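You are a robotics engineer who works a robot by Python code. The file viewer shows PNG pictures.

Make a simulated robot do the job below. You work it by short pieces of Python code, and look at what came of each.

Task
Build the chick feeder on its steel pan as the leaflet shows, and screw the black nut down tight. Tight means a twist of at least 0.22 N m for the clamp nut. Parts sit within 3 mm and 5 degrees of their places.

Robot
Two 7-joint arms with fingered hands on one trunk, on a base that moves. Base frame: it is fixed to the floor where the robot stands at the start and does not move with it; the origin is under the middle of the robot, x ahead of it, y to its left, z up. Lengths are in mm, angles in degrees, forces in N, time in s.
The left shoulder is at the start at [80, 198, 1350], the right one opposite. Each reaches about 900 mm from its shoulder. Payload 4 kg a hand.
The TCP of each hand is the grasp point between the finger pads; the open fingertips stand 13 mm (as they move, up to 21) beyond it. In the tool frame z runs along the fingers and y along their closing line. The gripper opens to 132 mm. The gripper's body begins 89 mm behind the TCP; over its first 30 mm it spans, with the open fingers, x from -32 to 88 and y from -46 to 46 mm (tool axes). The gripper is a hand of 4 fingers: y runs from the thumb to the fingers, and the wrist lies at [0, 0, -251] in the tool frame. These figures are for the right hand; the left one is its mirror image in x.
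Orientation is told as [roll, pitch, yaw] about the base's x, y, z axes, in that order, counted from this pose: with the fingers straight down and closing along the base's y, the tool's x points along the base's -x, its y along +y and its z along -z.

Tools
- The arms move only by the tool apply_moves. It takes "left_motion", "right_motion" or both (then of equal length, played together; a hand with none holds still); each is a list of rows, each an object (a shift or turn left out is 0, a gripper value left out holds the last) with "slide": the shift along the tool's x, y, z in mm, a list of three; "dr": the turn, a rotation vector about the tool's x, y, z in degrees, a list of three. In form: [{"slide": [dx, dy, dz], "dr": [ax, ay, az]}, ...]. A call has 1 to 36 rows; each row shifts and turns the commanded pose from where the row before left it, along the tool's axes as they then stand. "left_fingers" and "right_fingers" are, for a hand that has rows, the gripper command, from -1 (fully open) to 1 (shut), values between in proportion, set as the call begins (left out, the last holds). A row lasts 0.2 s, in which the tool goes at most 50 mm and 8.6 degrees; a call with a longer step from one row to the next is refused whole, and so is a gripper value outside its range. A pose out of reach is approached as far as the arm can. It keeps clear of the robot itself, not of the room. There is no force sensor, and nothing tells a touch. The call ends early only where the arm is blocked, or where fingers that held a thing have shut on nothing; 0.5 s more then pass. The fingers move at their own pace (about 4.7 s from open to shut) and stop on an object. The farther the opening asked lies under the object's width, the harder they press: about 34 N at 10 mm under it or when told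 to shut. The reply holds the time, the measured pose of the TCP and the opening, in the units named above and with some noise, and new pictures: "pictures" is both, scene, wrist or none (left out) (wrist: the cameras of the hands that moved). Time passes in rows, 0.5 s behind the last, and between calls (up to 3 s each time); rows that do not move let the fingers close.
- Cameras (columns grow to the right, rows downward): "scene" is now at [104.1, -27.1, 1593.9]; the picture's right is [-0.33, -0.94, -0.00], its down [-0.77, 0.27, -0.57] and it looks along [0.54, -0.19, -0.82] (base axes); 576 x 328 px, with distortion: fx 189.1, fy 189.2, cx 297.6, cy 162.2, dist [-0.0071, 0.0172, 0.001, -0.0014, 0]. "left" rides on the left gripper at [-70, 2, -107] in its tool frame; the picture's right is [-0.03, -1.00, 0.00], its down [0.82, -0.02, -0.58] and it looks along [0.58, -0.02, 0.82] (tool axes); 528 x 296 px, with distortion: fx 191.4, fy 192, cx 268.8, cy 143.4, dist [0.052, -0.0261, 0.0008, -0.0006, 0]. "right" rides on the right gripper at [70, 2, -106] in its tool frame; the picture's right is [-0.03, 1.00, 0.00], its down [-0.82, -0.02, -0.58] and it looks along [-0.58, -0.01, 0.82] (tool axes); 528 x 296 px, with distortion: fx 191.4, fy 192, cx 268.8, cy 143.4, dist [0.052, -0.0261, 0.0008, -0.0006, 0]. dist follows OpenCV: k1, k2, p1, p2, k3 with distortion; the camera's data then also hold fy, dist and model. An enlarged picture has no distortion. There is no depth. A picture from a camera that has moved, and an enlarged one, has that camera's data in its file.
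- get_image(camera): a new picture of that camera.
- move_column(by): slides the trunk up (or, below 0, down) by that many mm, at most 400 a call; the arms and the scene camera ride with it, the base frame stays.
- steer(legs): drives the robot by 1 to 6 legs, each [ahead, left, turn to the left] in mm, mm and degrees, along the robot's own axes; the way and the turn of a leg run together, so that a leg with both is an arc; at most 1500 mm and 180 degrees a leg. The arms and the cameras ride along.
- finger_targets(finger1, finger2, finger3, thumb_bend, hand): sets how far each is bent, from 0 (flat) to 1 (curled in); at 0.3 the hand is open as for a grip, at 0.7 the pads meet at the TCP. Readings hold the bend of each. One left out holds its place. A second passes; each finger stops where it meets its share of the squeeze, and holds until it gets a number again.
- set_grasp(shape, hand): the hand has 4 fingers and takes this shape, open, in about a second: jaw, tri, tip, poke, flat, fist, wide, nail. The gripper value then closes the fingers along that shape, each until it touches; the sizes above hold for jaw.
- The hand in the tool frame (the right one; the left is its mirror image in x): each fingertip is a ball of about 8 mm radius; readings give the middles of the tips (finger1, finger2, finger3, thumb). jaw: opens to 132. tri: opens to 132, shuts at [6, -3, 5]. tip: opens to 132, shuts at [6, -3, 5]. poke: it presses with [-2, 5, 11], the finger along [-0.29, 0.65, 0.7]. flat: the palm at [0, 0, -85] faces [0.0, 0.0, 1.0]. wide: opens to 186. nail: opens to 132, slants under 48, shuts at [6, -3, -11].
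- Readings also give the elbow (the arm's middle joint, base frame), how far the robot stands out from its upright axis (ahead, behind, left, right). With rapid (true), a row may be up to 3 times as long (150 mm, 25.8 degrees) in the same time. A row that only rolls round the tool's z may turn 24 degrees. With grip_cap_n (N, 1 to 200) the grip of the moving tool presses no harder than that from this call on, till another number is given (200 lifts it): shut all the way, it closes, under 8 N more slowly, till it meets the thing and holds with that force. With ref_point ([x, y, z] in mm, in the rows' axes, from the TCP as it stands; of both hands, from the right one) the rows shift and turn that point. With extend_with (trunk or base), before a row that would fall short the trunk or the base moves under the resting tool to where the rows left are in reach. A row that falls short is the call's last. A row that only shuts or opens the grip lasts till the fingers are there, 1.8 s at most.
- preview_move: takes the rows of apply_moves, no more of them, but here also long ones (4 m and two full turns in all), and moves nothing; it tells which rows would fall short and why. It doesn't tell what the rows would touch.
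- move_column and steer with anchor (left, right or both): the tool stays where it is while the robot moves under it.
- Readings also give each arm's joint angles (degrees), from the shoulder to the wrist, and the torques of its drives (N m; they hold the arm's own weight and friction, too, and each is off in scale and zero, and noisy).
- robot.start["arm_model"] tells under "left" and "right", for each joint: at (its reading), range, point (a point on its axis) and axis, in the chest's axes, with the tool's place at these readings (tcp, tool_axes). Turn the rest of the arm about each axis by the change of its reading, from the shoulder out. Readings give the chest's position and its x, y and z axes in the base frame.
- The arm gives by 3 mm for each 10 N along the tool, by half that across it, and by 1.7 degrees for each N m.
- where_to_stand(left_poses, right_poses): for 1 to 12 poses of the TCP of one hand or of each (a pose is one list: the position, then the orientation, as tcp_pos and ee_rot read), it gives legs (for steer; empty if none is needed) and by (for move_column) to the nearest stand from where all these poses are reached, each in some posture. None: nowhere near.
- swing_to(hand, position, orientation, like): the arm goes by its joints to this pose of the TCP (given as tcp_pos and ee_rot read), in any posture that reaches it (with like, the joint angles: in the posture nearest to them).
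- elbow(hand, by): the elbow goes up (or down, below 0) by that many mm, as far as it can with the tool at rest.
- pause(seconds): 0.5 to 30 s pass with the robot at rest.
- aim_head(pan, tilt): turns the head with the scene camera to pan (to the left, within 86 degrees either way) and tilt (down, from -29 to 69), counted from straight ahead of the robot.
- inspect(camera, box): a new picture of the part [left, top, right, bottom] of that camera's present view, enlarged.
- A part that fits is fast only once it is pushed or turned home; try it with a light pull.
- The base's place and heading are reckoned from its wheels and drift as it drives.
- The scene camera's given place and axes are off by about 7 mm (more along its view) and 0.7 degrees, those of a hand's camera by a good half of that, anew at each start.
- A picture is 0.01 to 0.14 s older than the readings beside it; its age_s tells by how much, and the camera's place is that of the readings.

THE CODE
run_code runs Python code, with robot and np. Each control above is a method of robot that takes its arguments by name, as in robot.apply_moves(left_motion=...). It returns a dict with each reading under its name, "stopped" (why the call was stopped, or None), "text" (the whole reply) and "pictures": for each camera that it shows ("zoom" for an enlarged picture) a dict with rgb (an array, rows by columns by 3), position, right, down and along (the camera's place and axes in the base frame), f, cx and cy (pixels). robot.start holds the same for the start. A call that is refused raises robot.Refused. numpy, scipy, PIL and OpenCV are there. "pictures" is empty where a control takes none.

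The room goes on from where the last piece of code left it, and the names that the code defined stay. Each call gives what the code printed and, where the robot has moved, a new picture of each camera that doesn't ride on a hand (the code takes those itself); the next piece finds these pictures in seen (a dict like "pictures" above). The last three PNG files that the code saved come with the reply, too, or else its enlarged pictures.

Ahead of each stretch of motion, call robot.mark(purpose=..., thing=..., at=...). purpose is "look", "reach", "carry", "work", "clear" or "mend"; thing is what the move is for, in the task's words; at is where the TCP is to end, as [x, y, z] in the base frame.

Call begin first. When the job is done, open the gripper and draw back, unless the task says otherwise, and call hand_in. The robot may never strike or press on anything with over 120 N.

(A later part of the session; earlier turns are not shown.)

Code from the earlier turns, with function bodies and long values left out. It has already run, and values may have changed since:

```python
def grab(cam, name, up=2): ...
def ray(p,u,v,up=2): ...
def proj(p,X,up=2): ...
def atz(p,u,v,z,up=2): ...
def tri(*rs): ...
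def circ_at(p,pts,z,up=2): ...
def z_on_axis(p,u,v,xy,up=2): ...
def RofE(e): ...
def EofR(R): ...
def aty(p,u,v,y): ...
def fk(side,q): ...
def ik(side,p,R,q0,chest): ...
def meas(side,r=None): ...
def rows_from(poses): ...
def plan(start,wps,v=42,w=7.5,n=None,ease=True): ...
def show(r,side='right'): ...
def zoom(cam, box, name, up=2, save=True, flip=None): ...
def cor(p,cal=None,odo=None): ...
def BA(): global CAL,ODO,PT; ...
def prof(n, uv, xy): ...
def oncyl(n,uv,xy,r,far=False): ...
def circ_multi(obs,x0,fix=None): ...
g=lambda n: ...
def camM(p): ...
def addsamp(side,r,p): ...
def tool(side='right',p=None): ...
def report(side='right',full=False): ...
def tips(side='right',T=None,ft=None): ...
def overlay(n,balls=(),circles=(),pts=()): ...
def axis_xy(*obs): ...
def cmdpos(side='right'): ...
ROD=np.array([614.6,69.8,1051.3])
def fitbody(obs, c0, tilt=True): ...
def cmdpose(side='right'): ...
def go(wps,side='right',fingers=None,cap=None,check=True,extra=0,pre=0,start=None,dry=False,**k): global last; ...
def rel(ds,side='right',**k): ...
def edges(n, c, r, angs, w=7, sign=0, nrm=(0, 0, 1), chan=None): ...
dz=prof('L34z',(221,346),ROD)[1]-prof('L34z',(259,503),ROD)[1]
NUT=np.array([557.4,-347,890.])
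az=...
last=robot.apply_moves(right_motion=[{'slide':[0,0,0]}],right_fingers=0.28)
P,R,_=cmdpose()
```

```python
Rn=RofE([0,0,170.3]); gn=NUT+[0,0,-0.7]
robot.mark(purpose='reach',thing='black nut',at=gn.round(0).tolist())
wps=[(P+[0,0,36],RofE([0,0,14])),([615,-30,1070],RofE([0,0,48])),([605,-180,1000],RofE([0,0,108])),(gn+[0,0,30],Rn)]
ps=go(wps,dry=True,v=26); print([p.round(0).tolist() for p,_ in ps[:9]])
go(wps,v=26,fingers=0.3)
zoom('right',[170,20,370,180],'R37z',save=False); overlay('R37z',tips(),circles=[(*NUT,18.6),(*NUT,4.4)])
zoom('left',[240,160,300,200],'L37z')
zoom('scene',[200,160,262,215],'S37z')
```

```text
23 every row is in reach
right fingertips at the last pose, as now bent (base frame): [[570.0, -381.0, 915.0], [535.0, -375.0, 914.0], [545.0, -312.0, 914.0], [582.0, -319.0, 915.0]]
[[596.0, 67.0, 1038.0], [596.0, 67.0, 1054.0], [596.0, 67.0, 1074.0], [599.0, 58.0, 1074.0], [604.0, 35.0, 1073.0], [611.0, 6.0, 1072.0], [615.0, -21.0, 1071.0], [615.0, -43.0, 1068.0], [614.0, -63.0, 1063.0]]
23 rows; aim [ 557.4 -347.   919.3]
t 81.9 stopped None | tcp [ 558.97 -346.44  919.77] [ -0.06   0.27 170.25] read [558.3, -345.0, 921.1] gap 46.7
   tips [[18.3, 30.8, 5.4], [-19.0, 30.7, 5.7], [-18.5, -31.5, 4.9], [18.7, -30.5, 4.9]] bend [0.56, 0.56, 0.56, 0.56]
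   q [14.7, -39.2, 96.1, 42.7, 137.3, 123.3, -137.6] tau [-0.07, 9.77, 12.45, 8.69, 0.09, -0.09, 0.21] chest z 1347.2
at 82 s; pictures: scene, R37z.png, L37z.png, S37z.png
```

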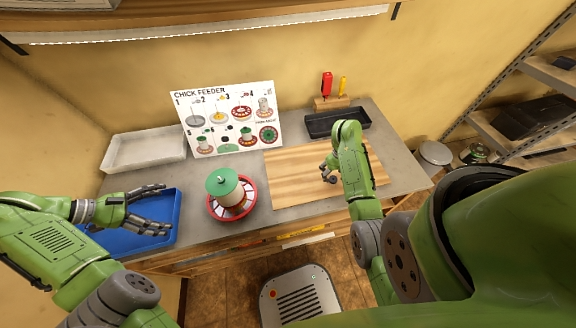

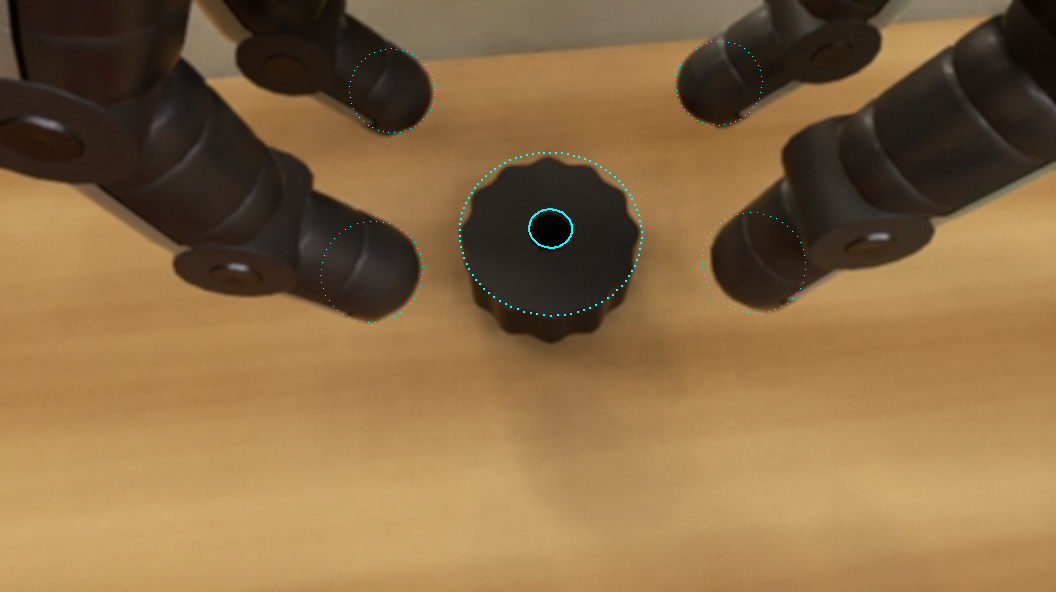

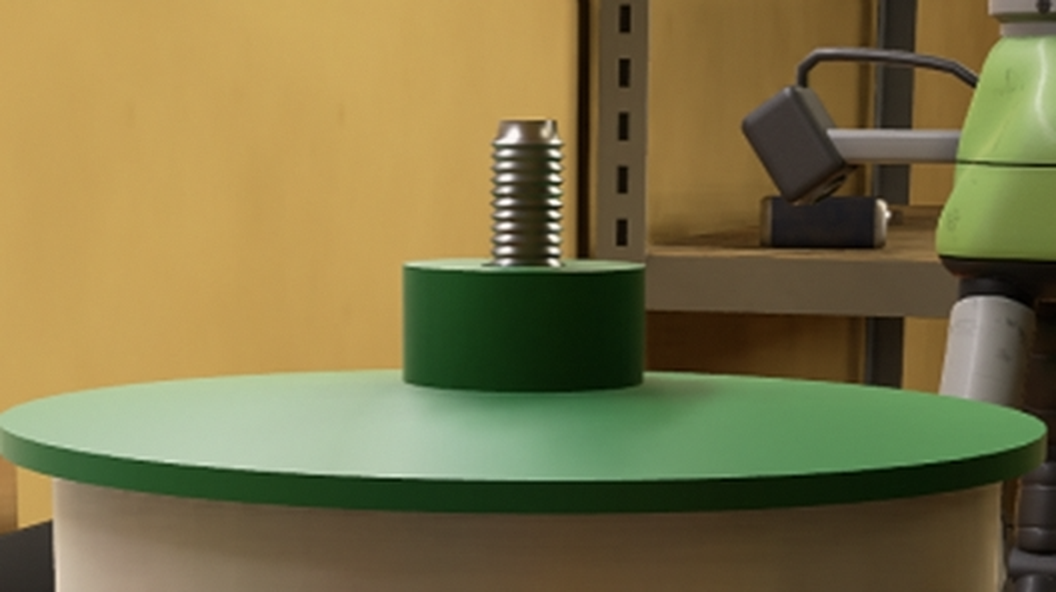

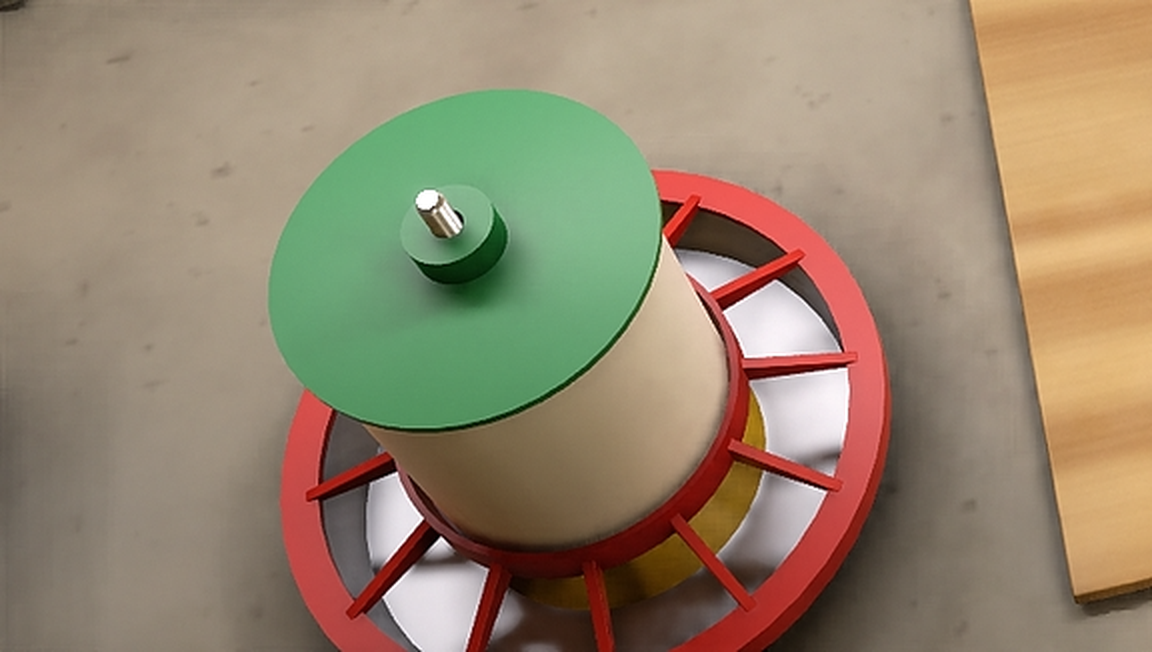

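```python
go([(gn+[0,0,-0.3],Rn)],v=10)
print(tips().mean(0)-NUT)
zoom('right',[170,30,370,190],'R38z',save=False); overlay('R38z',tips(),circles=[(*NUT,18.6),(*NUT,4.4)])
d=tips().mean(0)-NUT
assert np.hypot(*d[:2])<3.5 and -9<d[2]<-3
last=robot.apply_moves(right_motion=[{'slide':[0,0,0]}],right_fingers=1,grip_cap_n=16); report()
zoom('right',[170,30,370,190],'R39z',save=False); overlay('R39z',tips(),circles=[(*NUT,18.6),(*NUT,4.4)])
zoom('left',[210,130,250,165],'L39z')
```

```text
4 rows; aim [ 557.4 -347.   889. ]
t 83.2 stopped None | tcp [ 558.28 -345.16  888.88] [ -0.03   0.02 170.29] read [557.2, -344.9, 886.1] gap 46.7
   tips [[18.3, 30.8, 5.4], [-19.0, 30.7, 5.7], [-18.5, -31.5, 4.9], [18.7, -30.5, 4.9]] bend [0.56, 0.56, 0.56, 0.56]
   q [14.6, -37.2, 90.3, 43.7, 139.6, 119.3, -135.1] tau [0.3, 9.1, 13.04, 8.8, 0.1, -0.11, 0.22] chest z 1346.3
[ 0.78  1.98 -6.34]
t 85.3 stopped None | tcp [ 557.98 -345.42  889.21] [ -0.02   0.07 170.3 ] read [556.8, -345.2, 886.4] gap 13.5
   tips [[17.4, 15.6, 3.8], [-17.6, 8.9, 4.4], [-17.9, -11.1, 4.0], [20.3, -14.0, 4.8]] bend [0.66, 0.7, 0.69, 0.66]
   q [14.6, -37.4, 90.4, 43.8, 139.6, 119.3, -135.2] tau [0.34, 9.89, 12.85, 8.97, -0.02, -0.07, 0.24] chest z 1346.3
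at 85 s; pictures: scene, R38z.png, R39z.png, L39z.png
```

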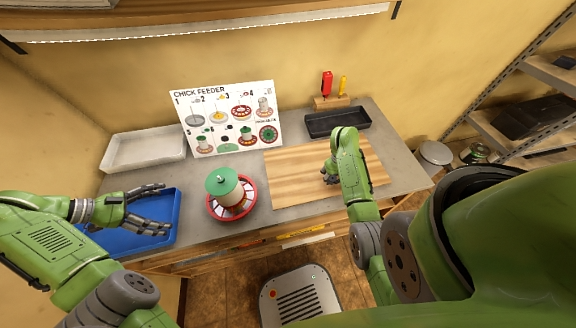

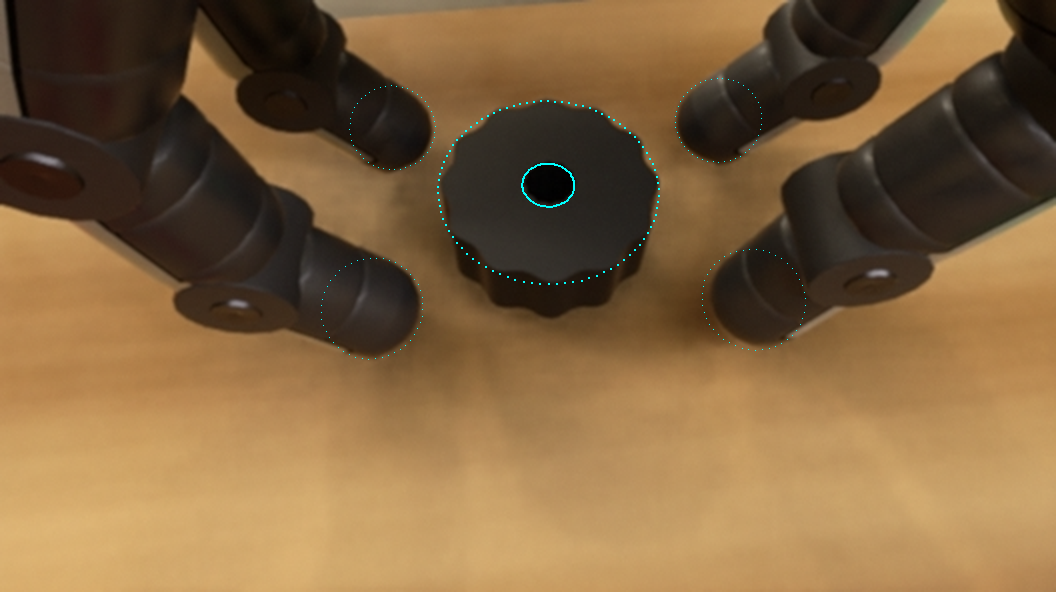

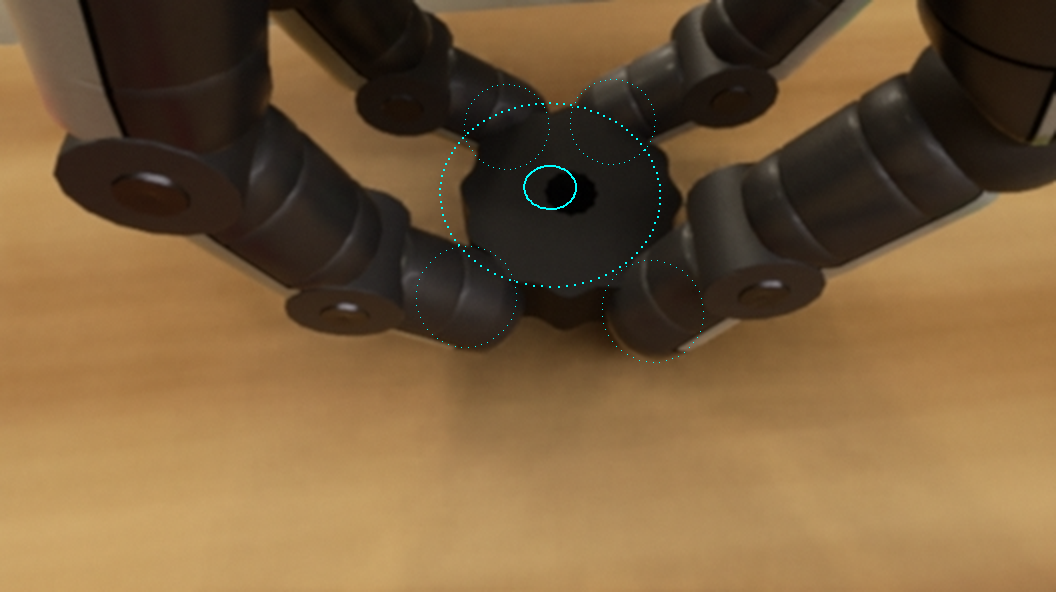

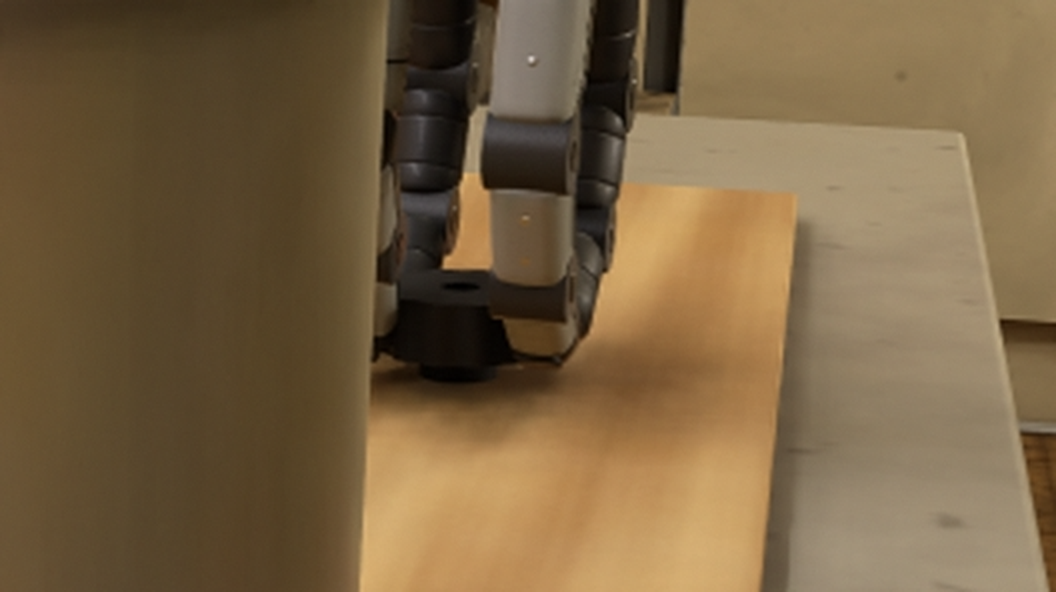

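```python
P,R=tool(); nutT=R.T@(atz(cor('R39z'),571,193,890)-P); print(nutT)
Rn2=RofE([0,0,220]); ROD=np.array([614.2,69.9,1051.3])
tn=np.array([ROD[0],ROD[1],1080.5])-Rn2@nutT
robot.mark(purpose='carry',thing='black nut',at=(tn+[0,0,-11]).round(0).tolist())
wps=[(P+[2,2,40],RofE([0,0,172])),([625,-190,1020],RofE([0,0,190])),([635,-30,1082],RofE([0,0,210])),([620,45,1086],RofE([0,0,218])),(tn,Rn2)]
go(wps,v=32)
zoom('right',[170,20,370,180],'R40z')
zoom('left',[240,170,305,215],'L40z')
zoom('scene',[208,166,238,196],'S40z')
```

```text
[ 1.22 -1.96 -0.79]
18 rows; aim [ 614.53   67.61 1079.71]
t 90.2 stopped None | tcp [ 615.06   66.06 1080.92] [  -0.09   -0.01 -140.02] read [616.3, 66.4, 1080.6] gap 13.5
   tips [[18.6, 14.2, 4.1], [-17.6, 8.9, 4.4], [-17.9, -11.1, 4.0], [20.9, -13.7, 4.3]] bend [0.67, 0.7, 0.69, 0.66]
   q [-38.0, 21.7, 76.5, 14.7, 119.6, 148.3, -152.2] tau [-0.66, 23.1, 12.4, 8.47, 0.03, -0.02, 0.21] chest z 1342.0
at 90 s; pictures: scene, R40z.png, L40z.png, S40z.png
```

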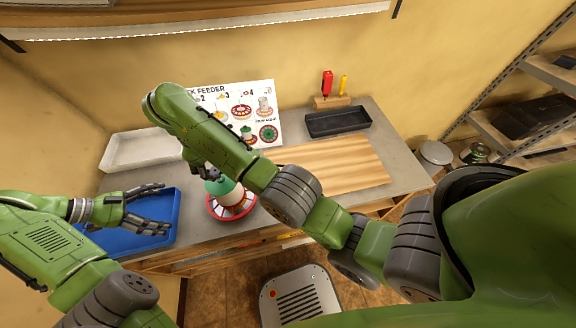

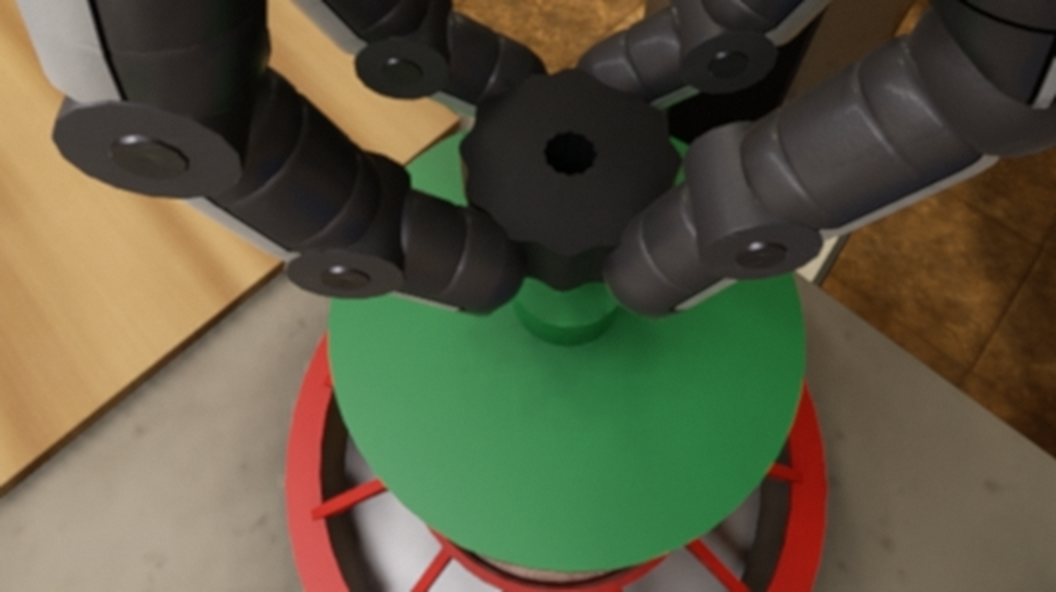

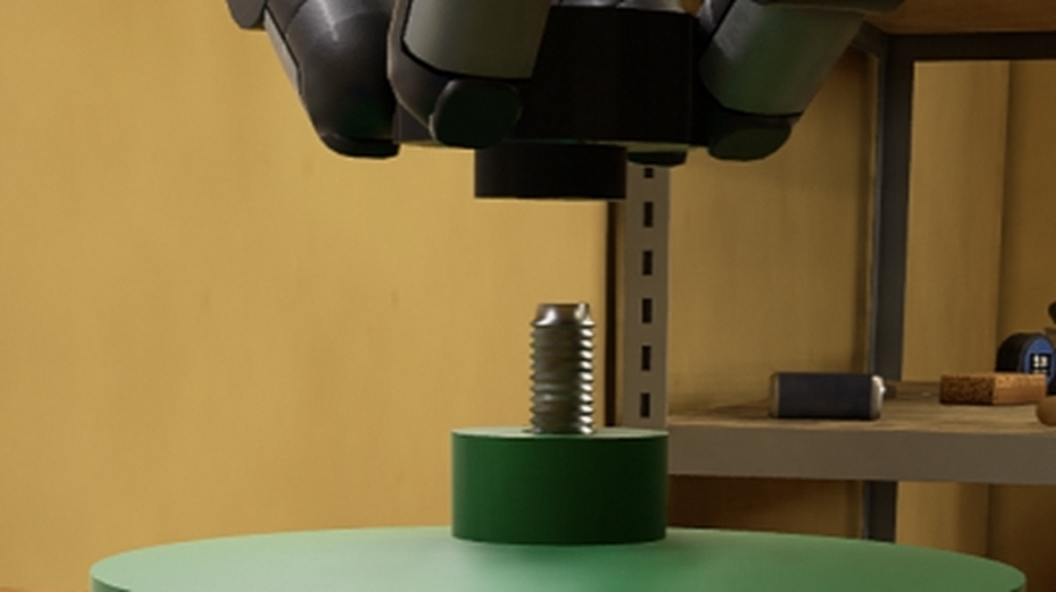

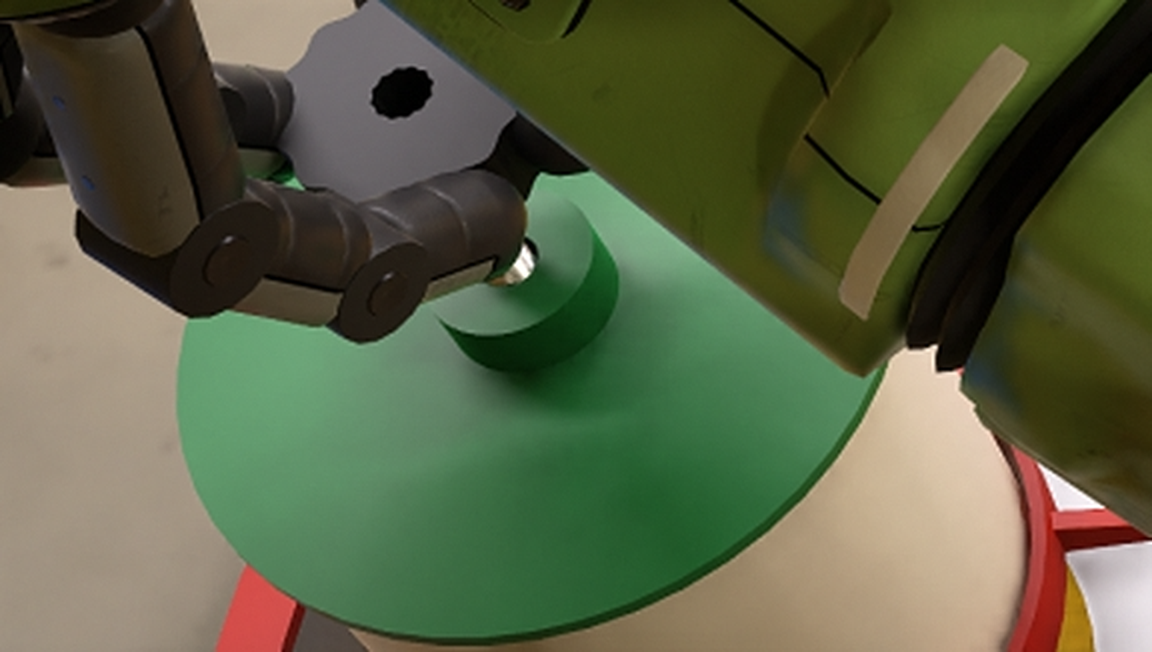

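```python
print('nut L+S',axis_xy(('L40z',(550.5,198)),('S40z',(402,92))),'L+R',axis_xy(('L40z',(550.5,198)),('R40z',(570.5,153))))
print('rod L+S',axis_xy(('L40z',(563.5,303)),('S40z',(509,261))),axis_xy(('L40z',(563.5,303)),('S37z',(427.5,200))))
print('knob L+R',axis_xy(('L40z',(560.5,432)),('R40z',(566,290))), 'lid',axis_xy(('L40z',(560.5,432)),('R40z',(567,335))))
e=edges('R40z',[614.4,69.9,1020],56.6,np.arange(-60,140,5),w=10); print(len(e),fitbody([('R40z',e,56.6,0)],[614.4,69.9,1020],False))
```

```text
nut L+S (array([615.52,  68.75]), array([1062.13, 1085.03]), array([0., 0.])) L+R (array([615.53,  68.69]), array([1062.14, 1083.9 ]), array([0., 0.]))
rod L+S (array([613.73,  69.53]), array([1050.22, 1038.36]), array([0., 0.])) (array([613.58,  70.28]), array([1050.23, 1052.97]), array([ 0., -0.]))
knob L+R (array([613.97,  69.66]), array([1035.3, 1025.9]), array([-0.,  0.])) lid (array([613.66,  71.22]), array([1035.38,  998.05]), array([-0., -0.]))
30 (array([ 613.36,   69.41, 1017.74]), array([0., 0.]), 0.72)
at 90 s; pictures: none, as the robot has not moved
```

```python
rel([[-1.6,0.8,-9.5]],v=4)
zoom('right',[170,20,370,180],'R41z')
zoom('left',[240,170,305,215],'L41z')
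zoom('scene',[208,166,238,196],'S41z')
```

```text
3 rows; aim [ 612.41   67.92 1070.37]
t 91.3 stopped None | tcp [ 613.49   67.68 1072.03] [  -0.02   -0.03 -140.05] read [613.1, 67.9, 1071.2] gap 13.7
   tips [[18.6, 14.2, 4.1], [-17.6, 8.9, 4.4], [-17.9, -11.1, 4.0], [20.9, -13.7, 4.3]] bend [0.67, 0.7, 0.69, 0.66]
   q [-38.3, 20.4, 75.8, 16.3, 120.3, 147.3, -151.1] tau [-0.3, 22.11, 13.12, 8.64, 0.04, -0.03, 0.2] chest z 1342.0
at 91 s; pictures: scene, R41z.png, L41z.png, S41z.png
```

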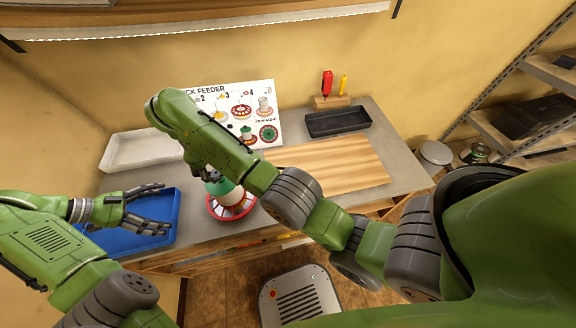

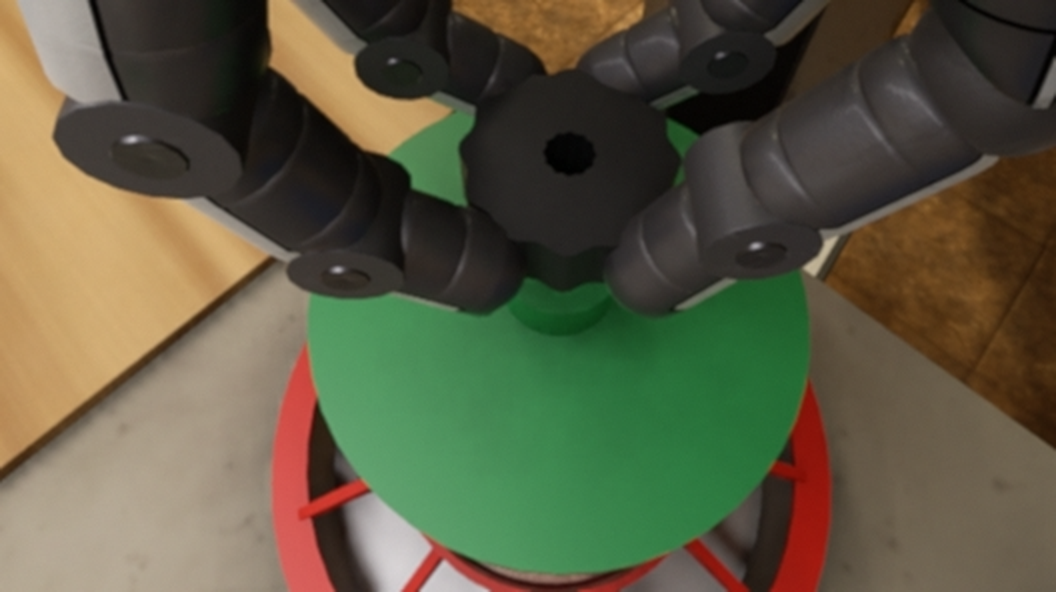

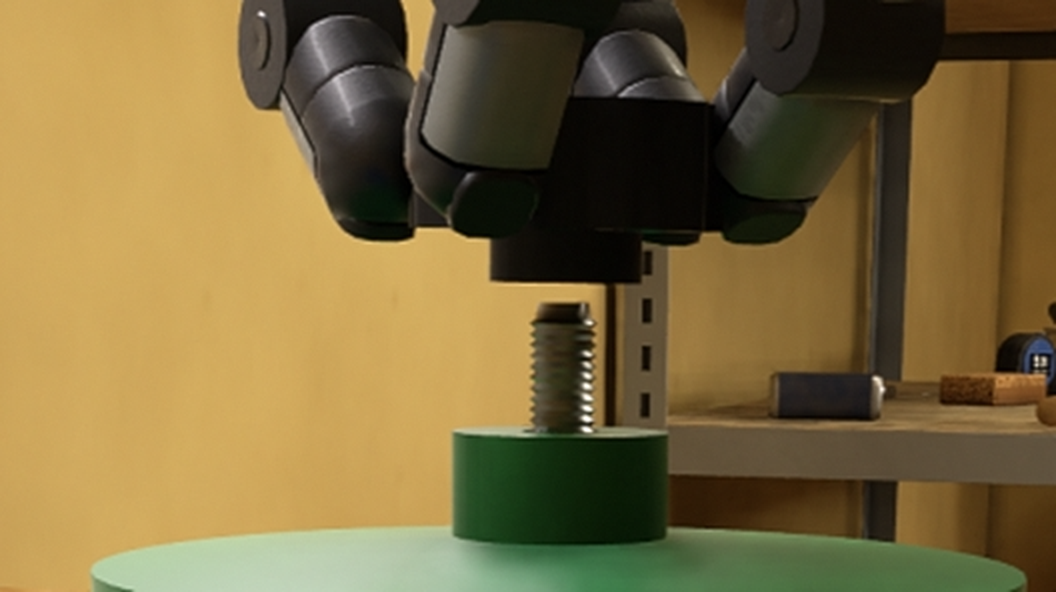

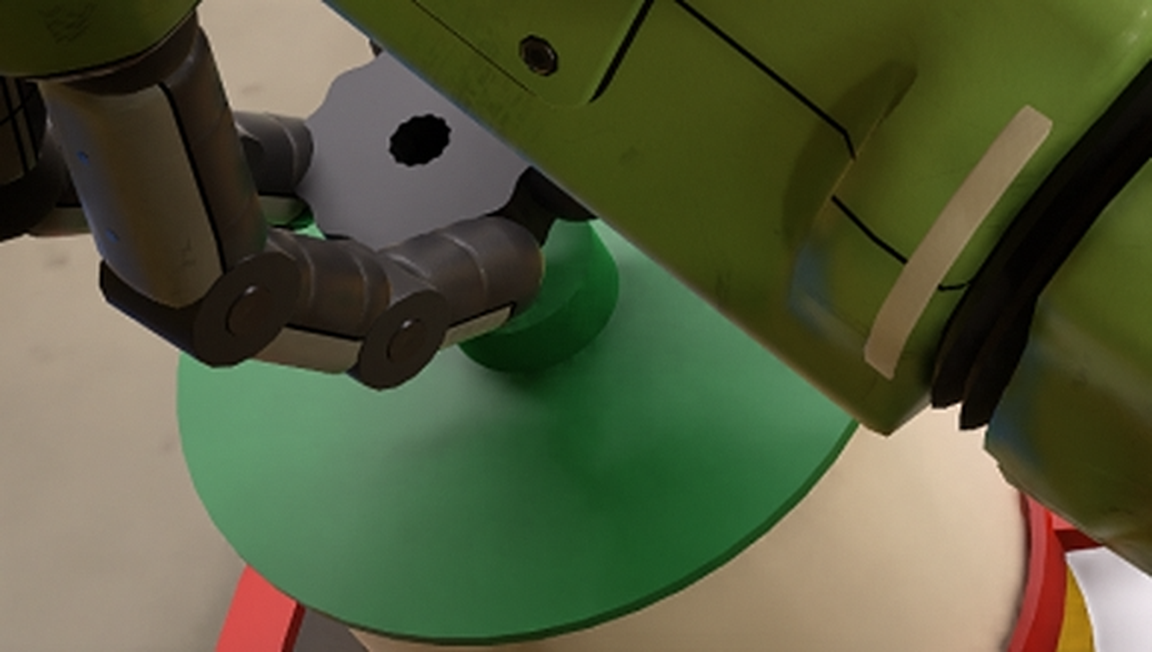

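```python
a=axis_xy(('L41z',(565.5,282)),('S41z',(420,139.5))); b=axis_xy(('L41z',(565.5,282)),('R41z',(570.5,153))); print(a,b)
P,R=tool(); nutT=R.T@(np.r_[b[0],b[1][1]]-P); print('nut in tool',nutT)
d=np.array([613.65,69.9])-a[0]; print(d); assert np.linalg.norm(d)<1.5
rel([[0.6*d[0],0.6*d[1],-6.5]],v=2.5)
zoom('right',[170,20,370,180],'R42z')
zoom('left',[240,170,305,215],'L42z')
zoom('scene',[208,166,238,196],'S42z')
```

```text
(array([613.53,  69.91]), array([1052.52, 1075.35]), array([ 0., -0.])) (array([613.51,  70.04]), array([1052.52, 1074.22]), array([0., 0.]))
nut in tool [ 1.53 -1.8  -2.19]
[ 0.12 -0.01]
4 rows; aim [ 612.45   68.11 1063.7 ]
t 92.6 stopped None | tcp [ 612.79   68.91 1063.87] [   0.03    0.02 -140.09] read [612.8, 67.9, 1063.2] gap 13.7
   tips [[18.6, 14.2, 4.1], [-17.6, 8.9, 4.4], [-17.9, -11.1, 4.0], [20.9, -13.7, 4.3]] bend [0.67, 0.7, 0.69, 0.66]
   q [-38.3, 19.7, 74.9, 17.5, 121.1, 146.4, -150.3] tau [-0.41, 22.89, 12.69, 8.46, -0.07, -0.05, 0.23] chest z 1342.0
at 93 s; pictures: scene, R42z.png, L42z.png, S42z.png
```

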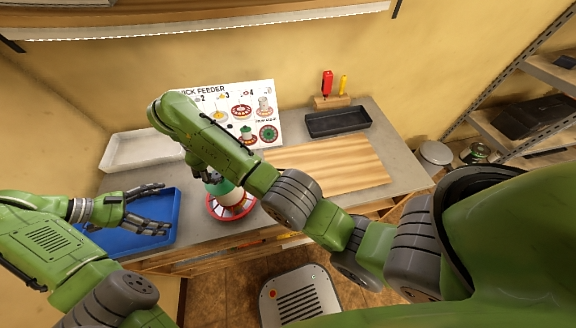

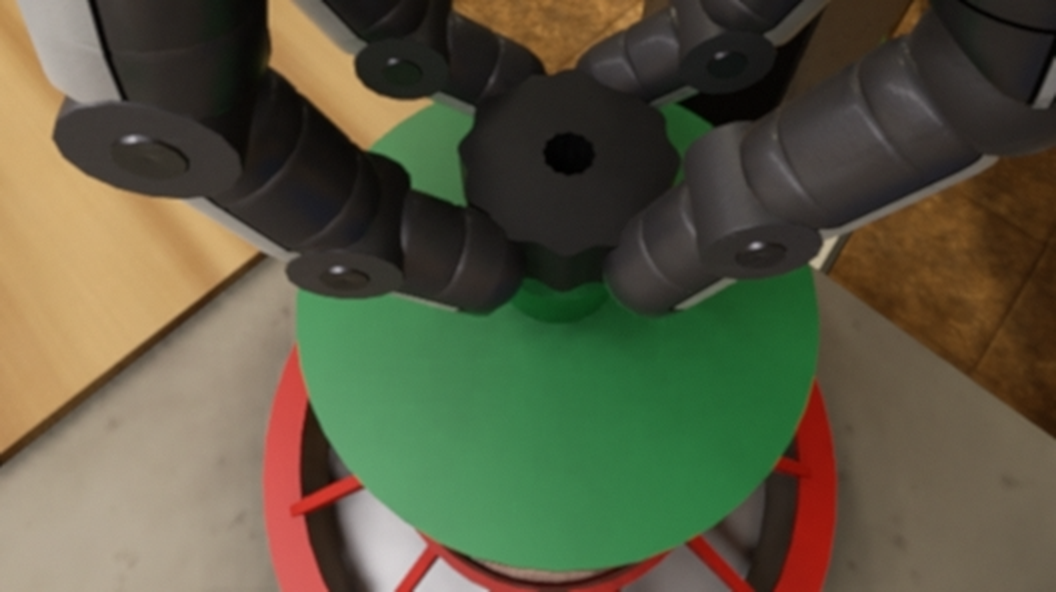

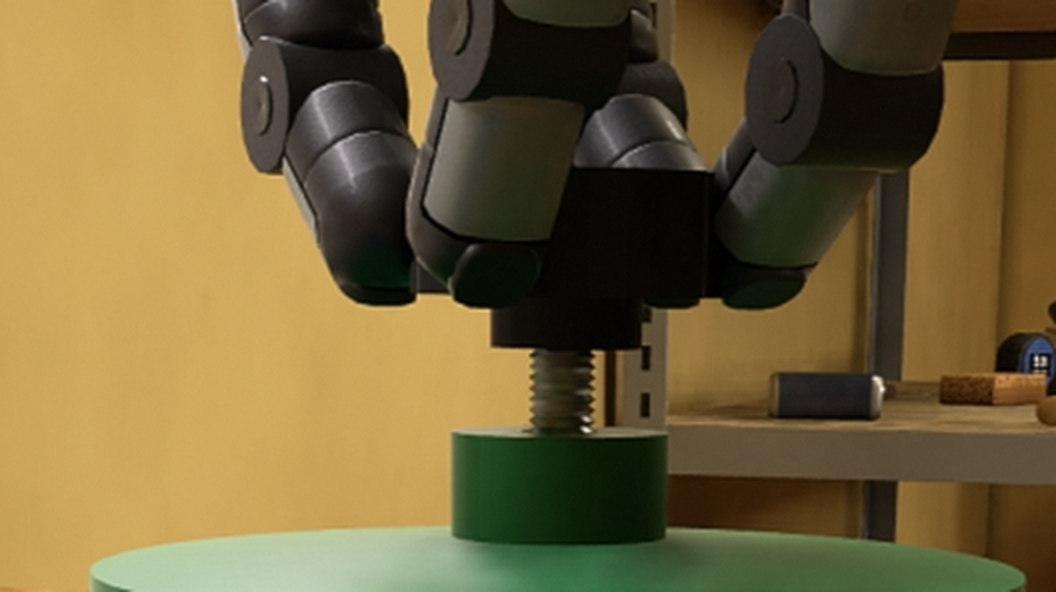

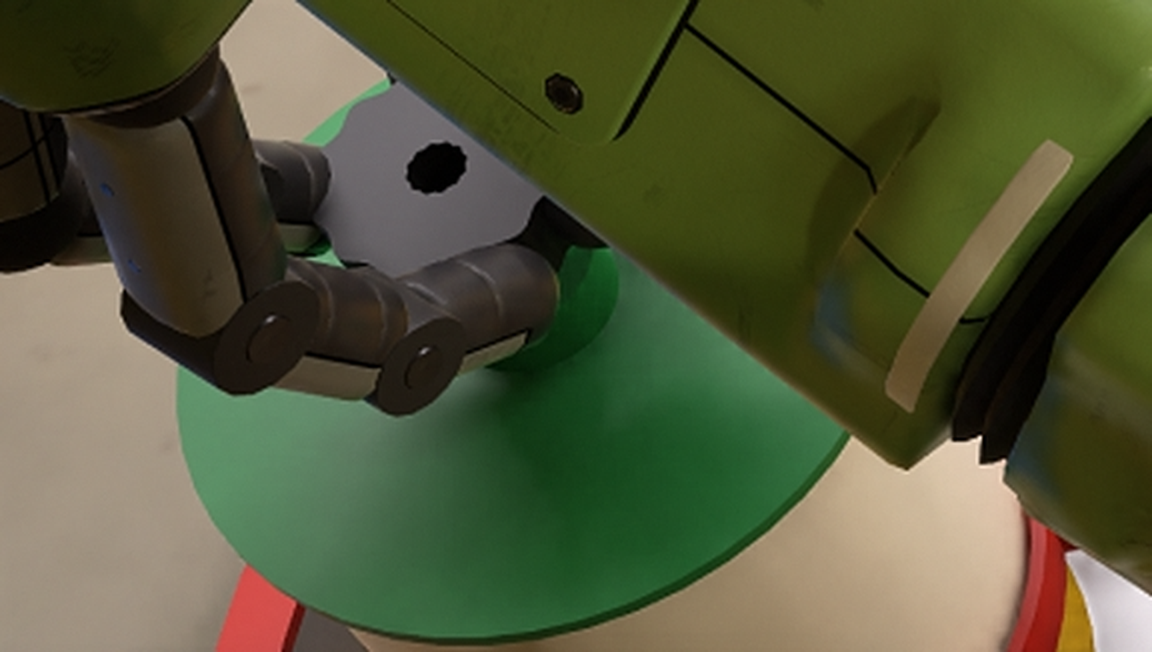

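```python
rel([[0.2,-0.2,-4]],v=2)
zoom('right',[170,20,370,180],'R43z')
zoom('left',[240,170,305,215],'L43z')
```

```text
3 rows; aim [ 612.58   67.92 1059.87]
t 93.7 stopped None | tcp [ 612.96   67.87 1058.51] [  -0.     -0.01 -140.15] read [613.7, 67.4, 1057.5] gap 13.7
   tips [[18.6, 14.2, 4.1], [-17.6, 8.9, 4.4], [-17.9, -11.1, 4.0], [19.3, -13.2, 4.5]] bend [0.67, 0.7, 0.69, 0.66]
   q [-38.3, 19.0, 74.7, 18.2, 121.6, 145.9, -149.9] tau [-0.12, 21.9, 13.38, 8.65, 0.04, 0.15, 0.2] chest z 1341.9
at 94 s; pictures: scene, R43z.png, L43z.png
```

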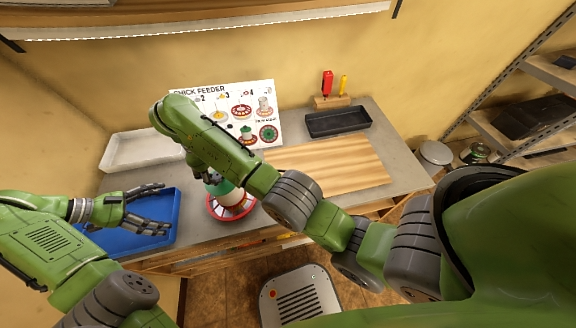

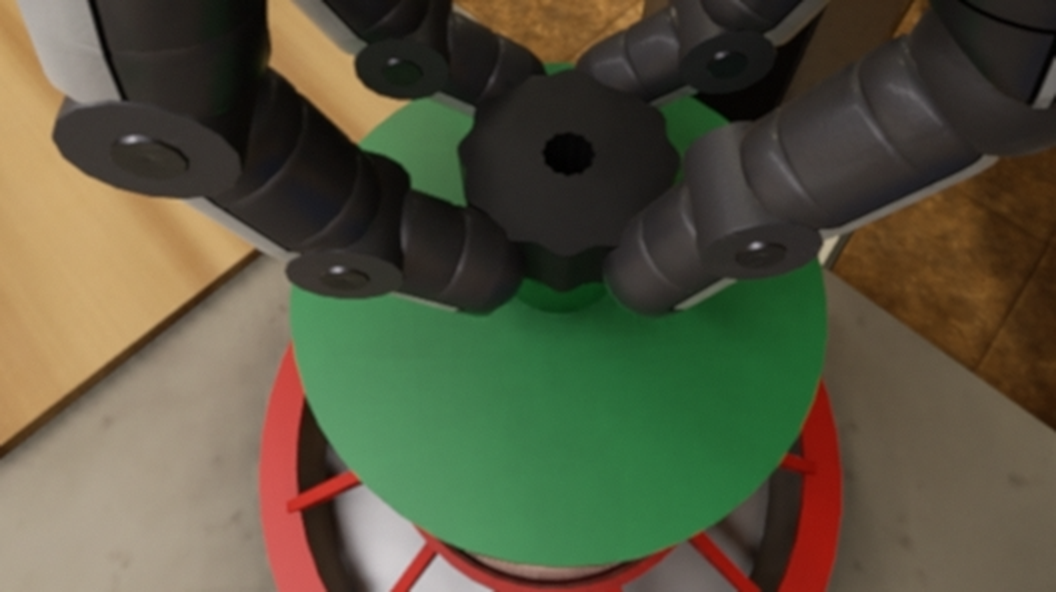

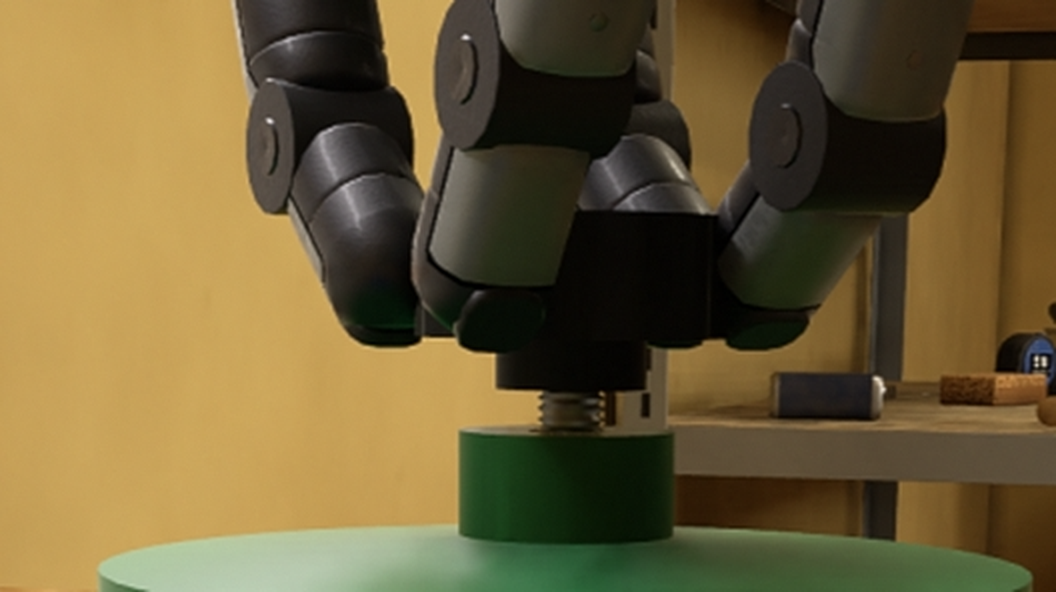

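```python
rel([[0.8,0,-3]],v=2)
zoom('right',[170,20,370,180],'R44z')
zoom('left',[240,170,305,215],'L44z')
zoom('left',[195,40,345,140],'L44y')
```

```text
2 rows; aim [ 613.78   68.1  1056.92]
t 94.6 stopped None | tcp [ 613.16   67.95 1058.38] [  -0.04    0.02 -140.15] read [614.0, 67.5, 1057.4] gap 13.8
   tips [[18.6, 14.2, 4.1], [-17.6, 8.9, 4.4], [-17.9, -11.1, 4.0], [19.3, -13.2, 4.5]] bend [0.67, 0.7, 0.69, 0.66]
   q [-38.2, 19.5, 74.0, 18.3, 121.8, 145.6, -149.8] tau [0.56, 23.71, 12.78, 8.2, -0.2, -0.44, 0.23] chest z 1343.0
at 95 s; pictures: scene, R44z.png, L44z.png, L44y.png
```

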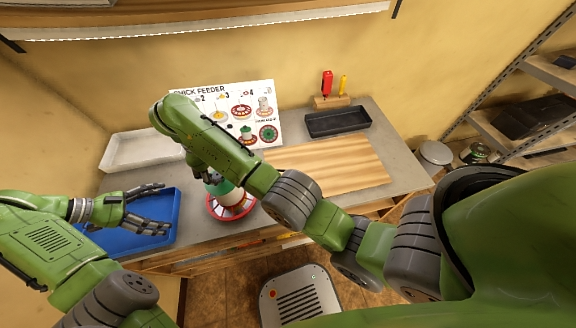

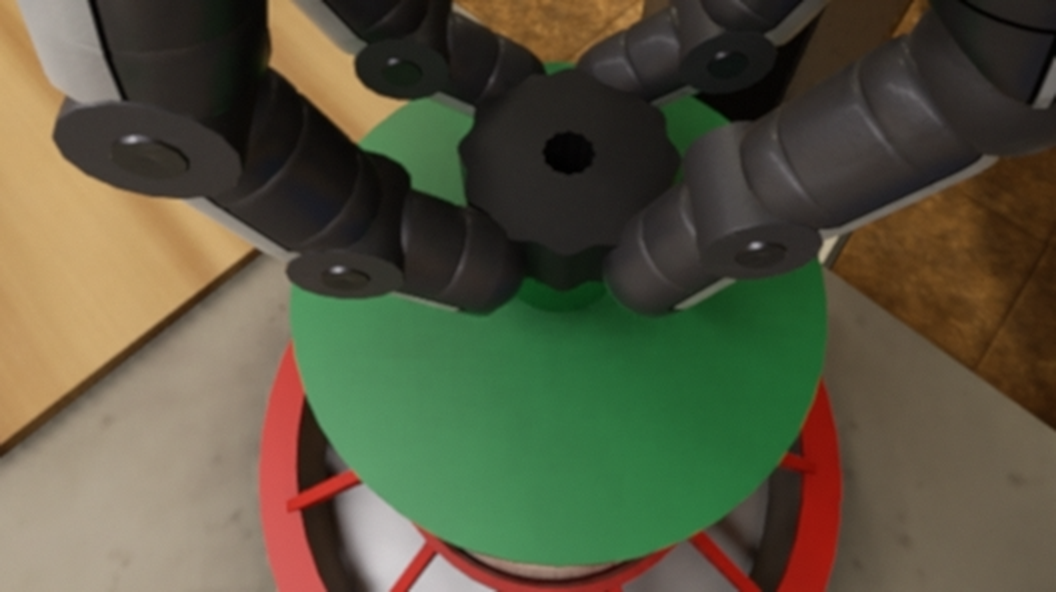

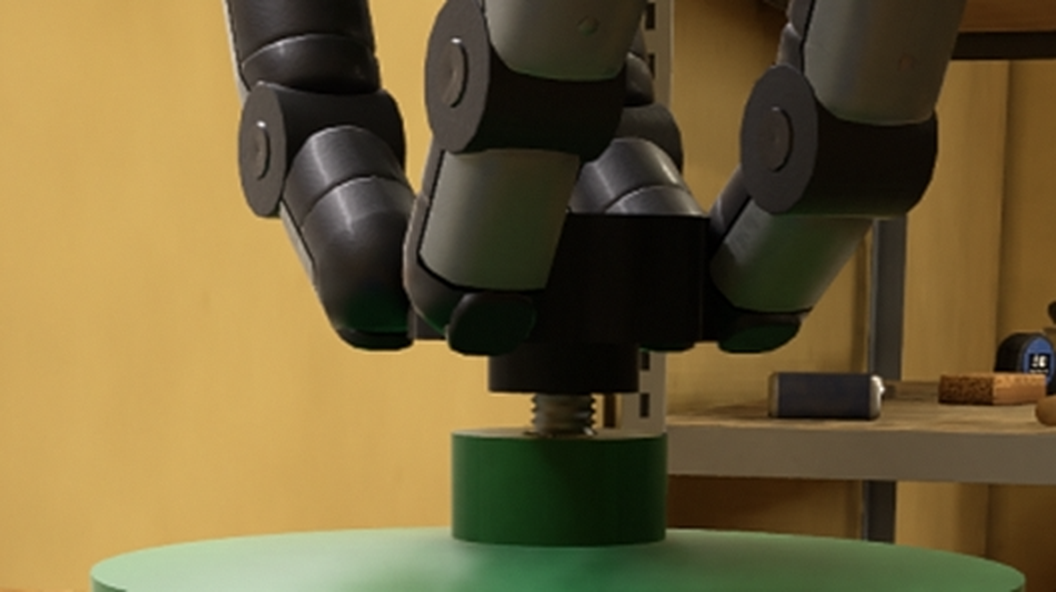

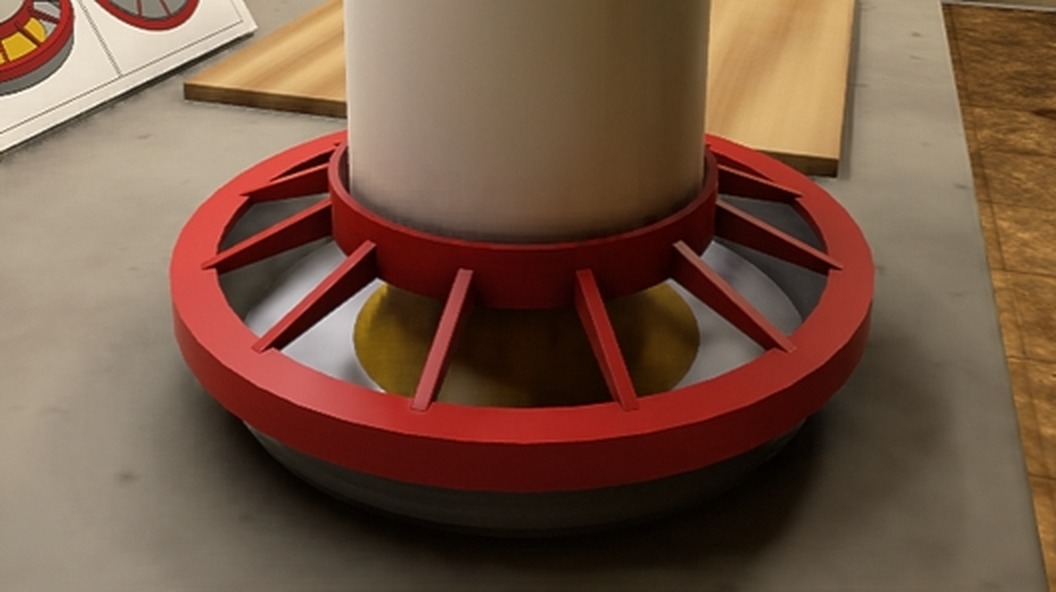

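```python
def turn(deg,feed=0,ref=(0,0),step=20,fingers=None,cap=None):
    global last
    n=max(1,int(np.ceil(abs(deg)/step))); w=np.ones(n)
    if n>=6: n+=1; w=np.ones(n); w[0]=w[-1]=0.5
    w/=w.sum(); rows=[{'slide':[0,0,feed*x],'dr':[0,0,deg*x]} for x in w]
    kw={'right_motion':rows}
    if np.hypot(*ref)>0: kw['ref_point']=[float(ref[0]),float(ref[1]),0]
    if fingers is not None: kw['right_fingers']=fingers
    if cap is not None: kw['grip_cap_n']=cap
    assert abs(last['right_joint angles'][6]+deg)<169
    try: last=robot.apply_moves(**kw)
    except robot.Refused as ex:
        print('refused:',ex); last=robot.apply_moves(rapid=True,**kw)
    return report()
robot.mark(purpose='work',thing='black nut',at=[614,70,1054])
turn(312,feed=1.3,ref=(1.5,-1.7),step=15)
zoom('right',[170,20,370,180],'R45z')
zoom('left',[240,170,305,215],'L45z')
zoom('left',[195,40,345,140],'L45y')
```

```text
t 99.7 stopped None | tcp [ 615.56   70.16 1056.02] [ -0.08  -0.26 -92.27] read [615.8, 69.2, 1056.5] gap 14.2
   tips [[18.6, 14.2, 4.1], [-17.6, 8.9, 4.4], [-17.9, -11.1, 4.0], [20.1, -14.5, 3.3]] bend [0.67, 0.7, 0.69, 0.65]
   q [-38.2, 22.7, 56.2, 39.2, 104.3, 165.3, 145.1] tau [0.98, 20.44, 11.5, 7.31, -0.33, -0.48, 0.27] chest z 1348.0
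at 100 s; pictures: scene, R45z.png, L45z.png, L45y.png
```

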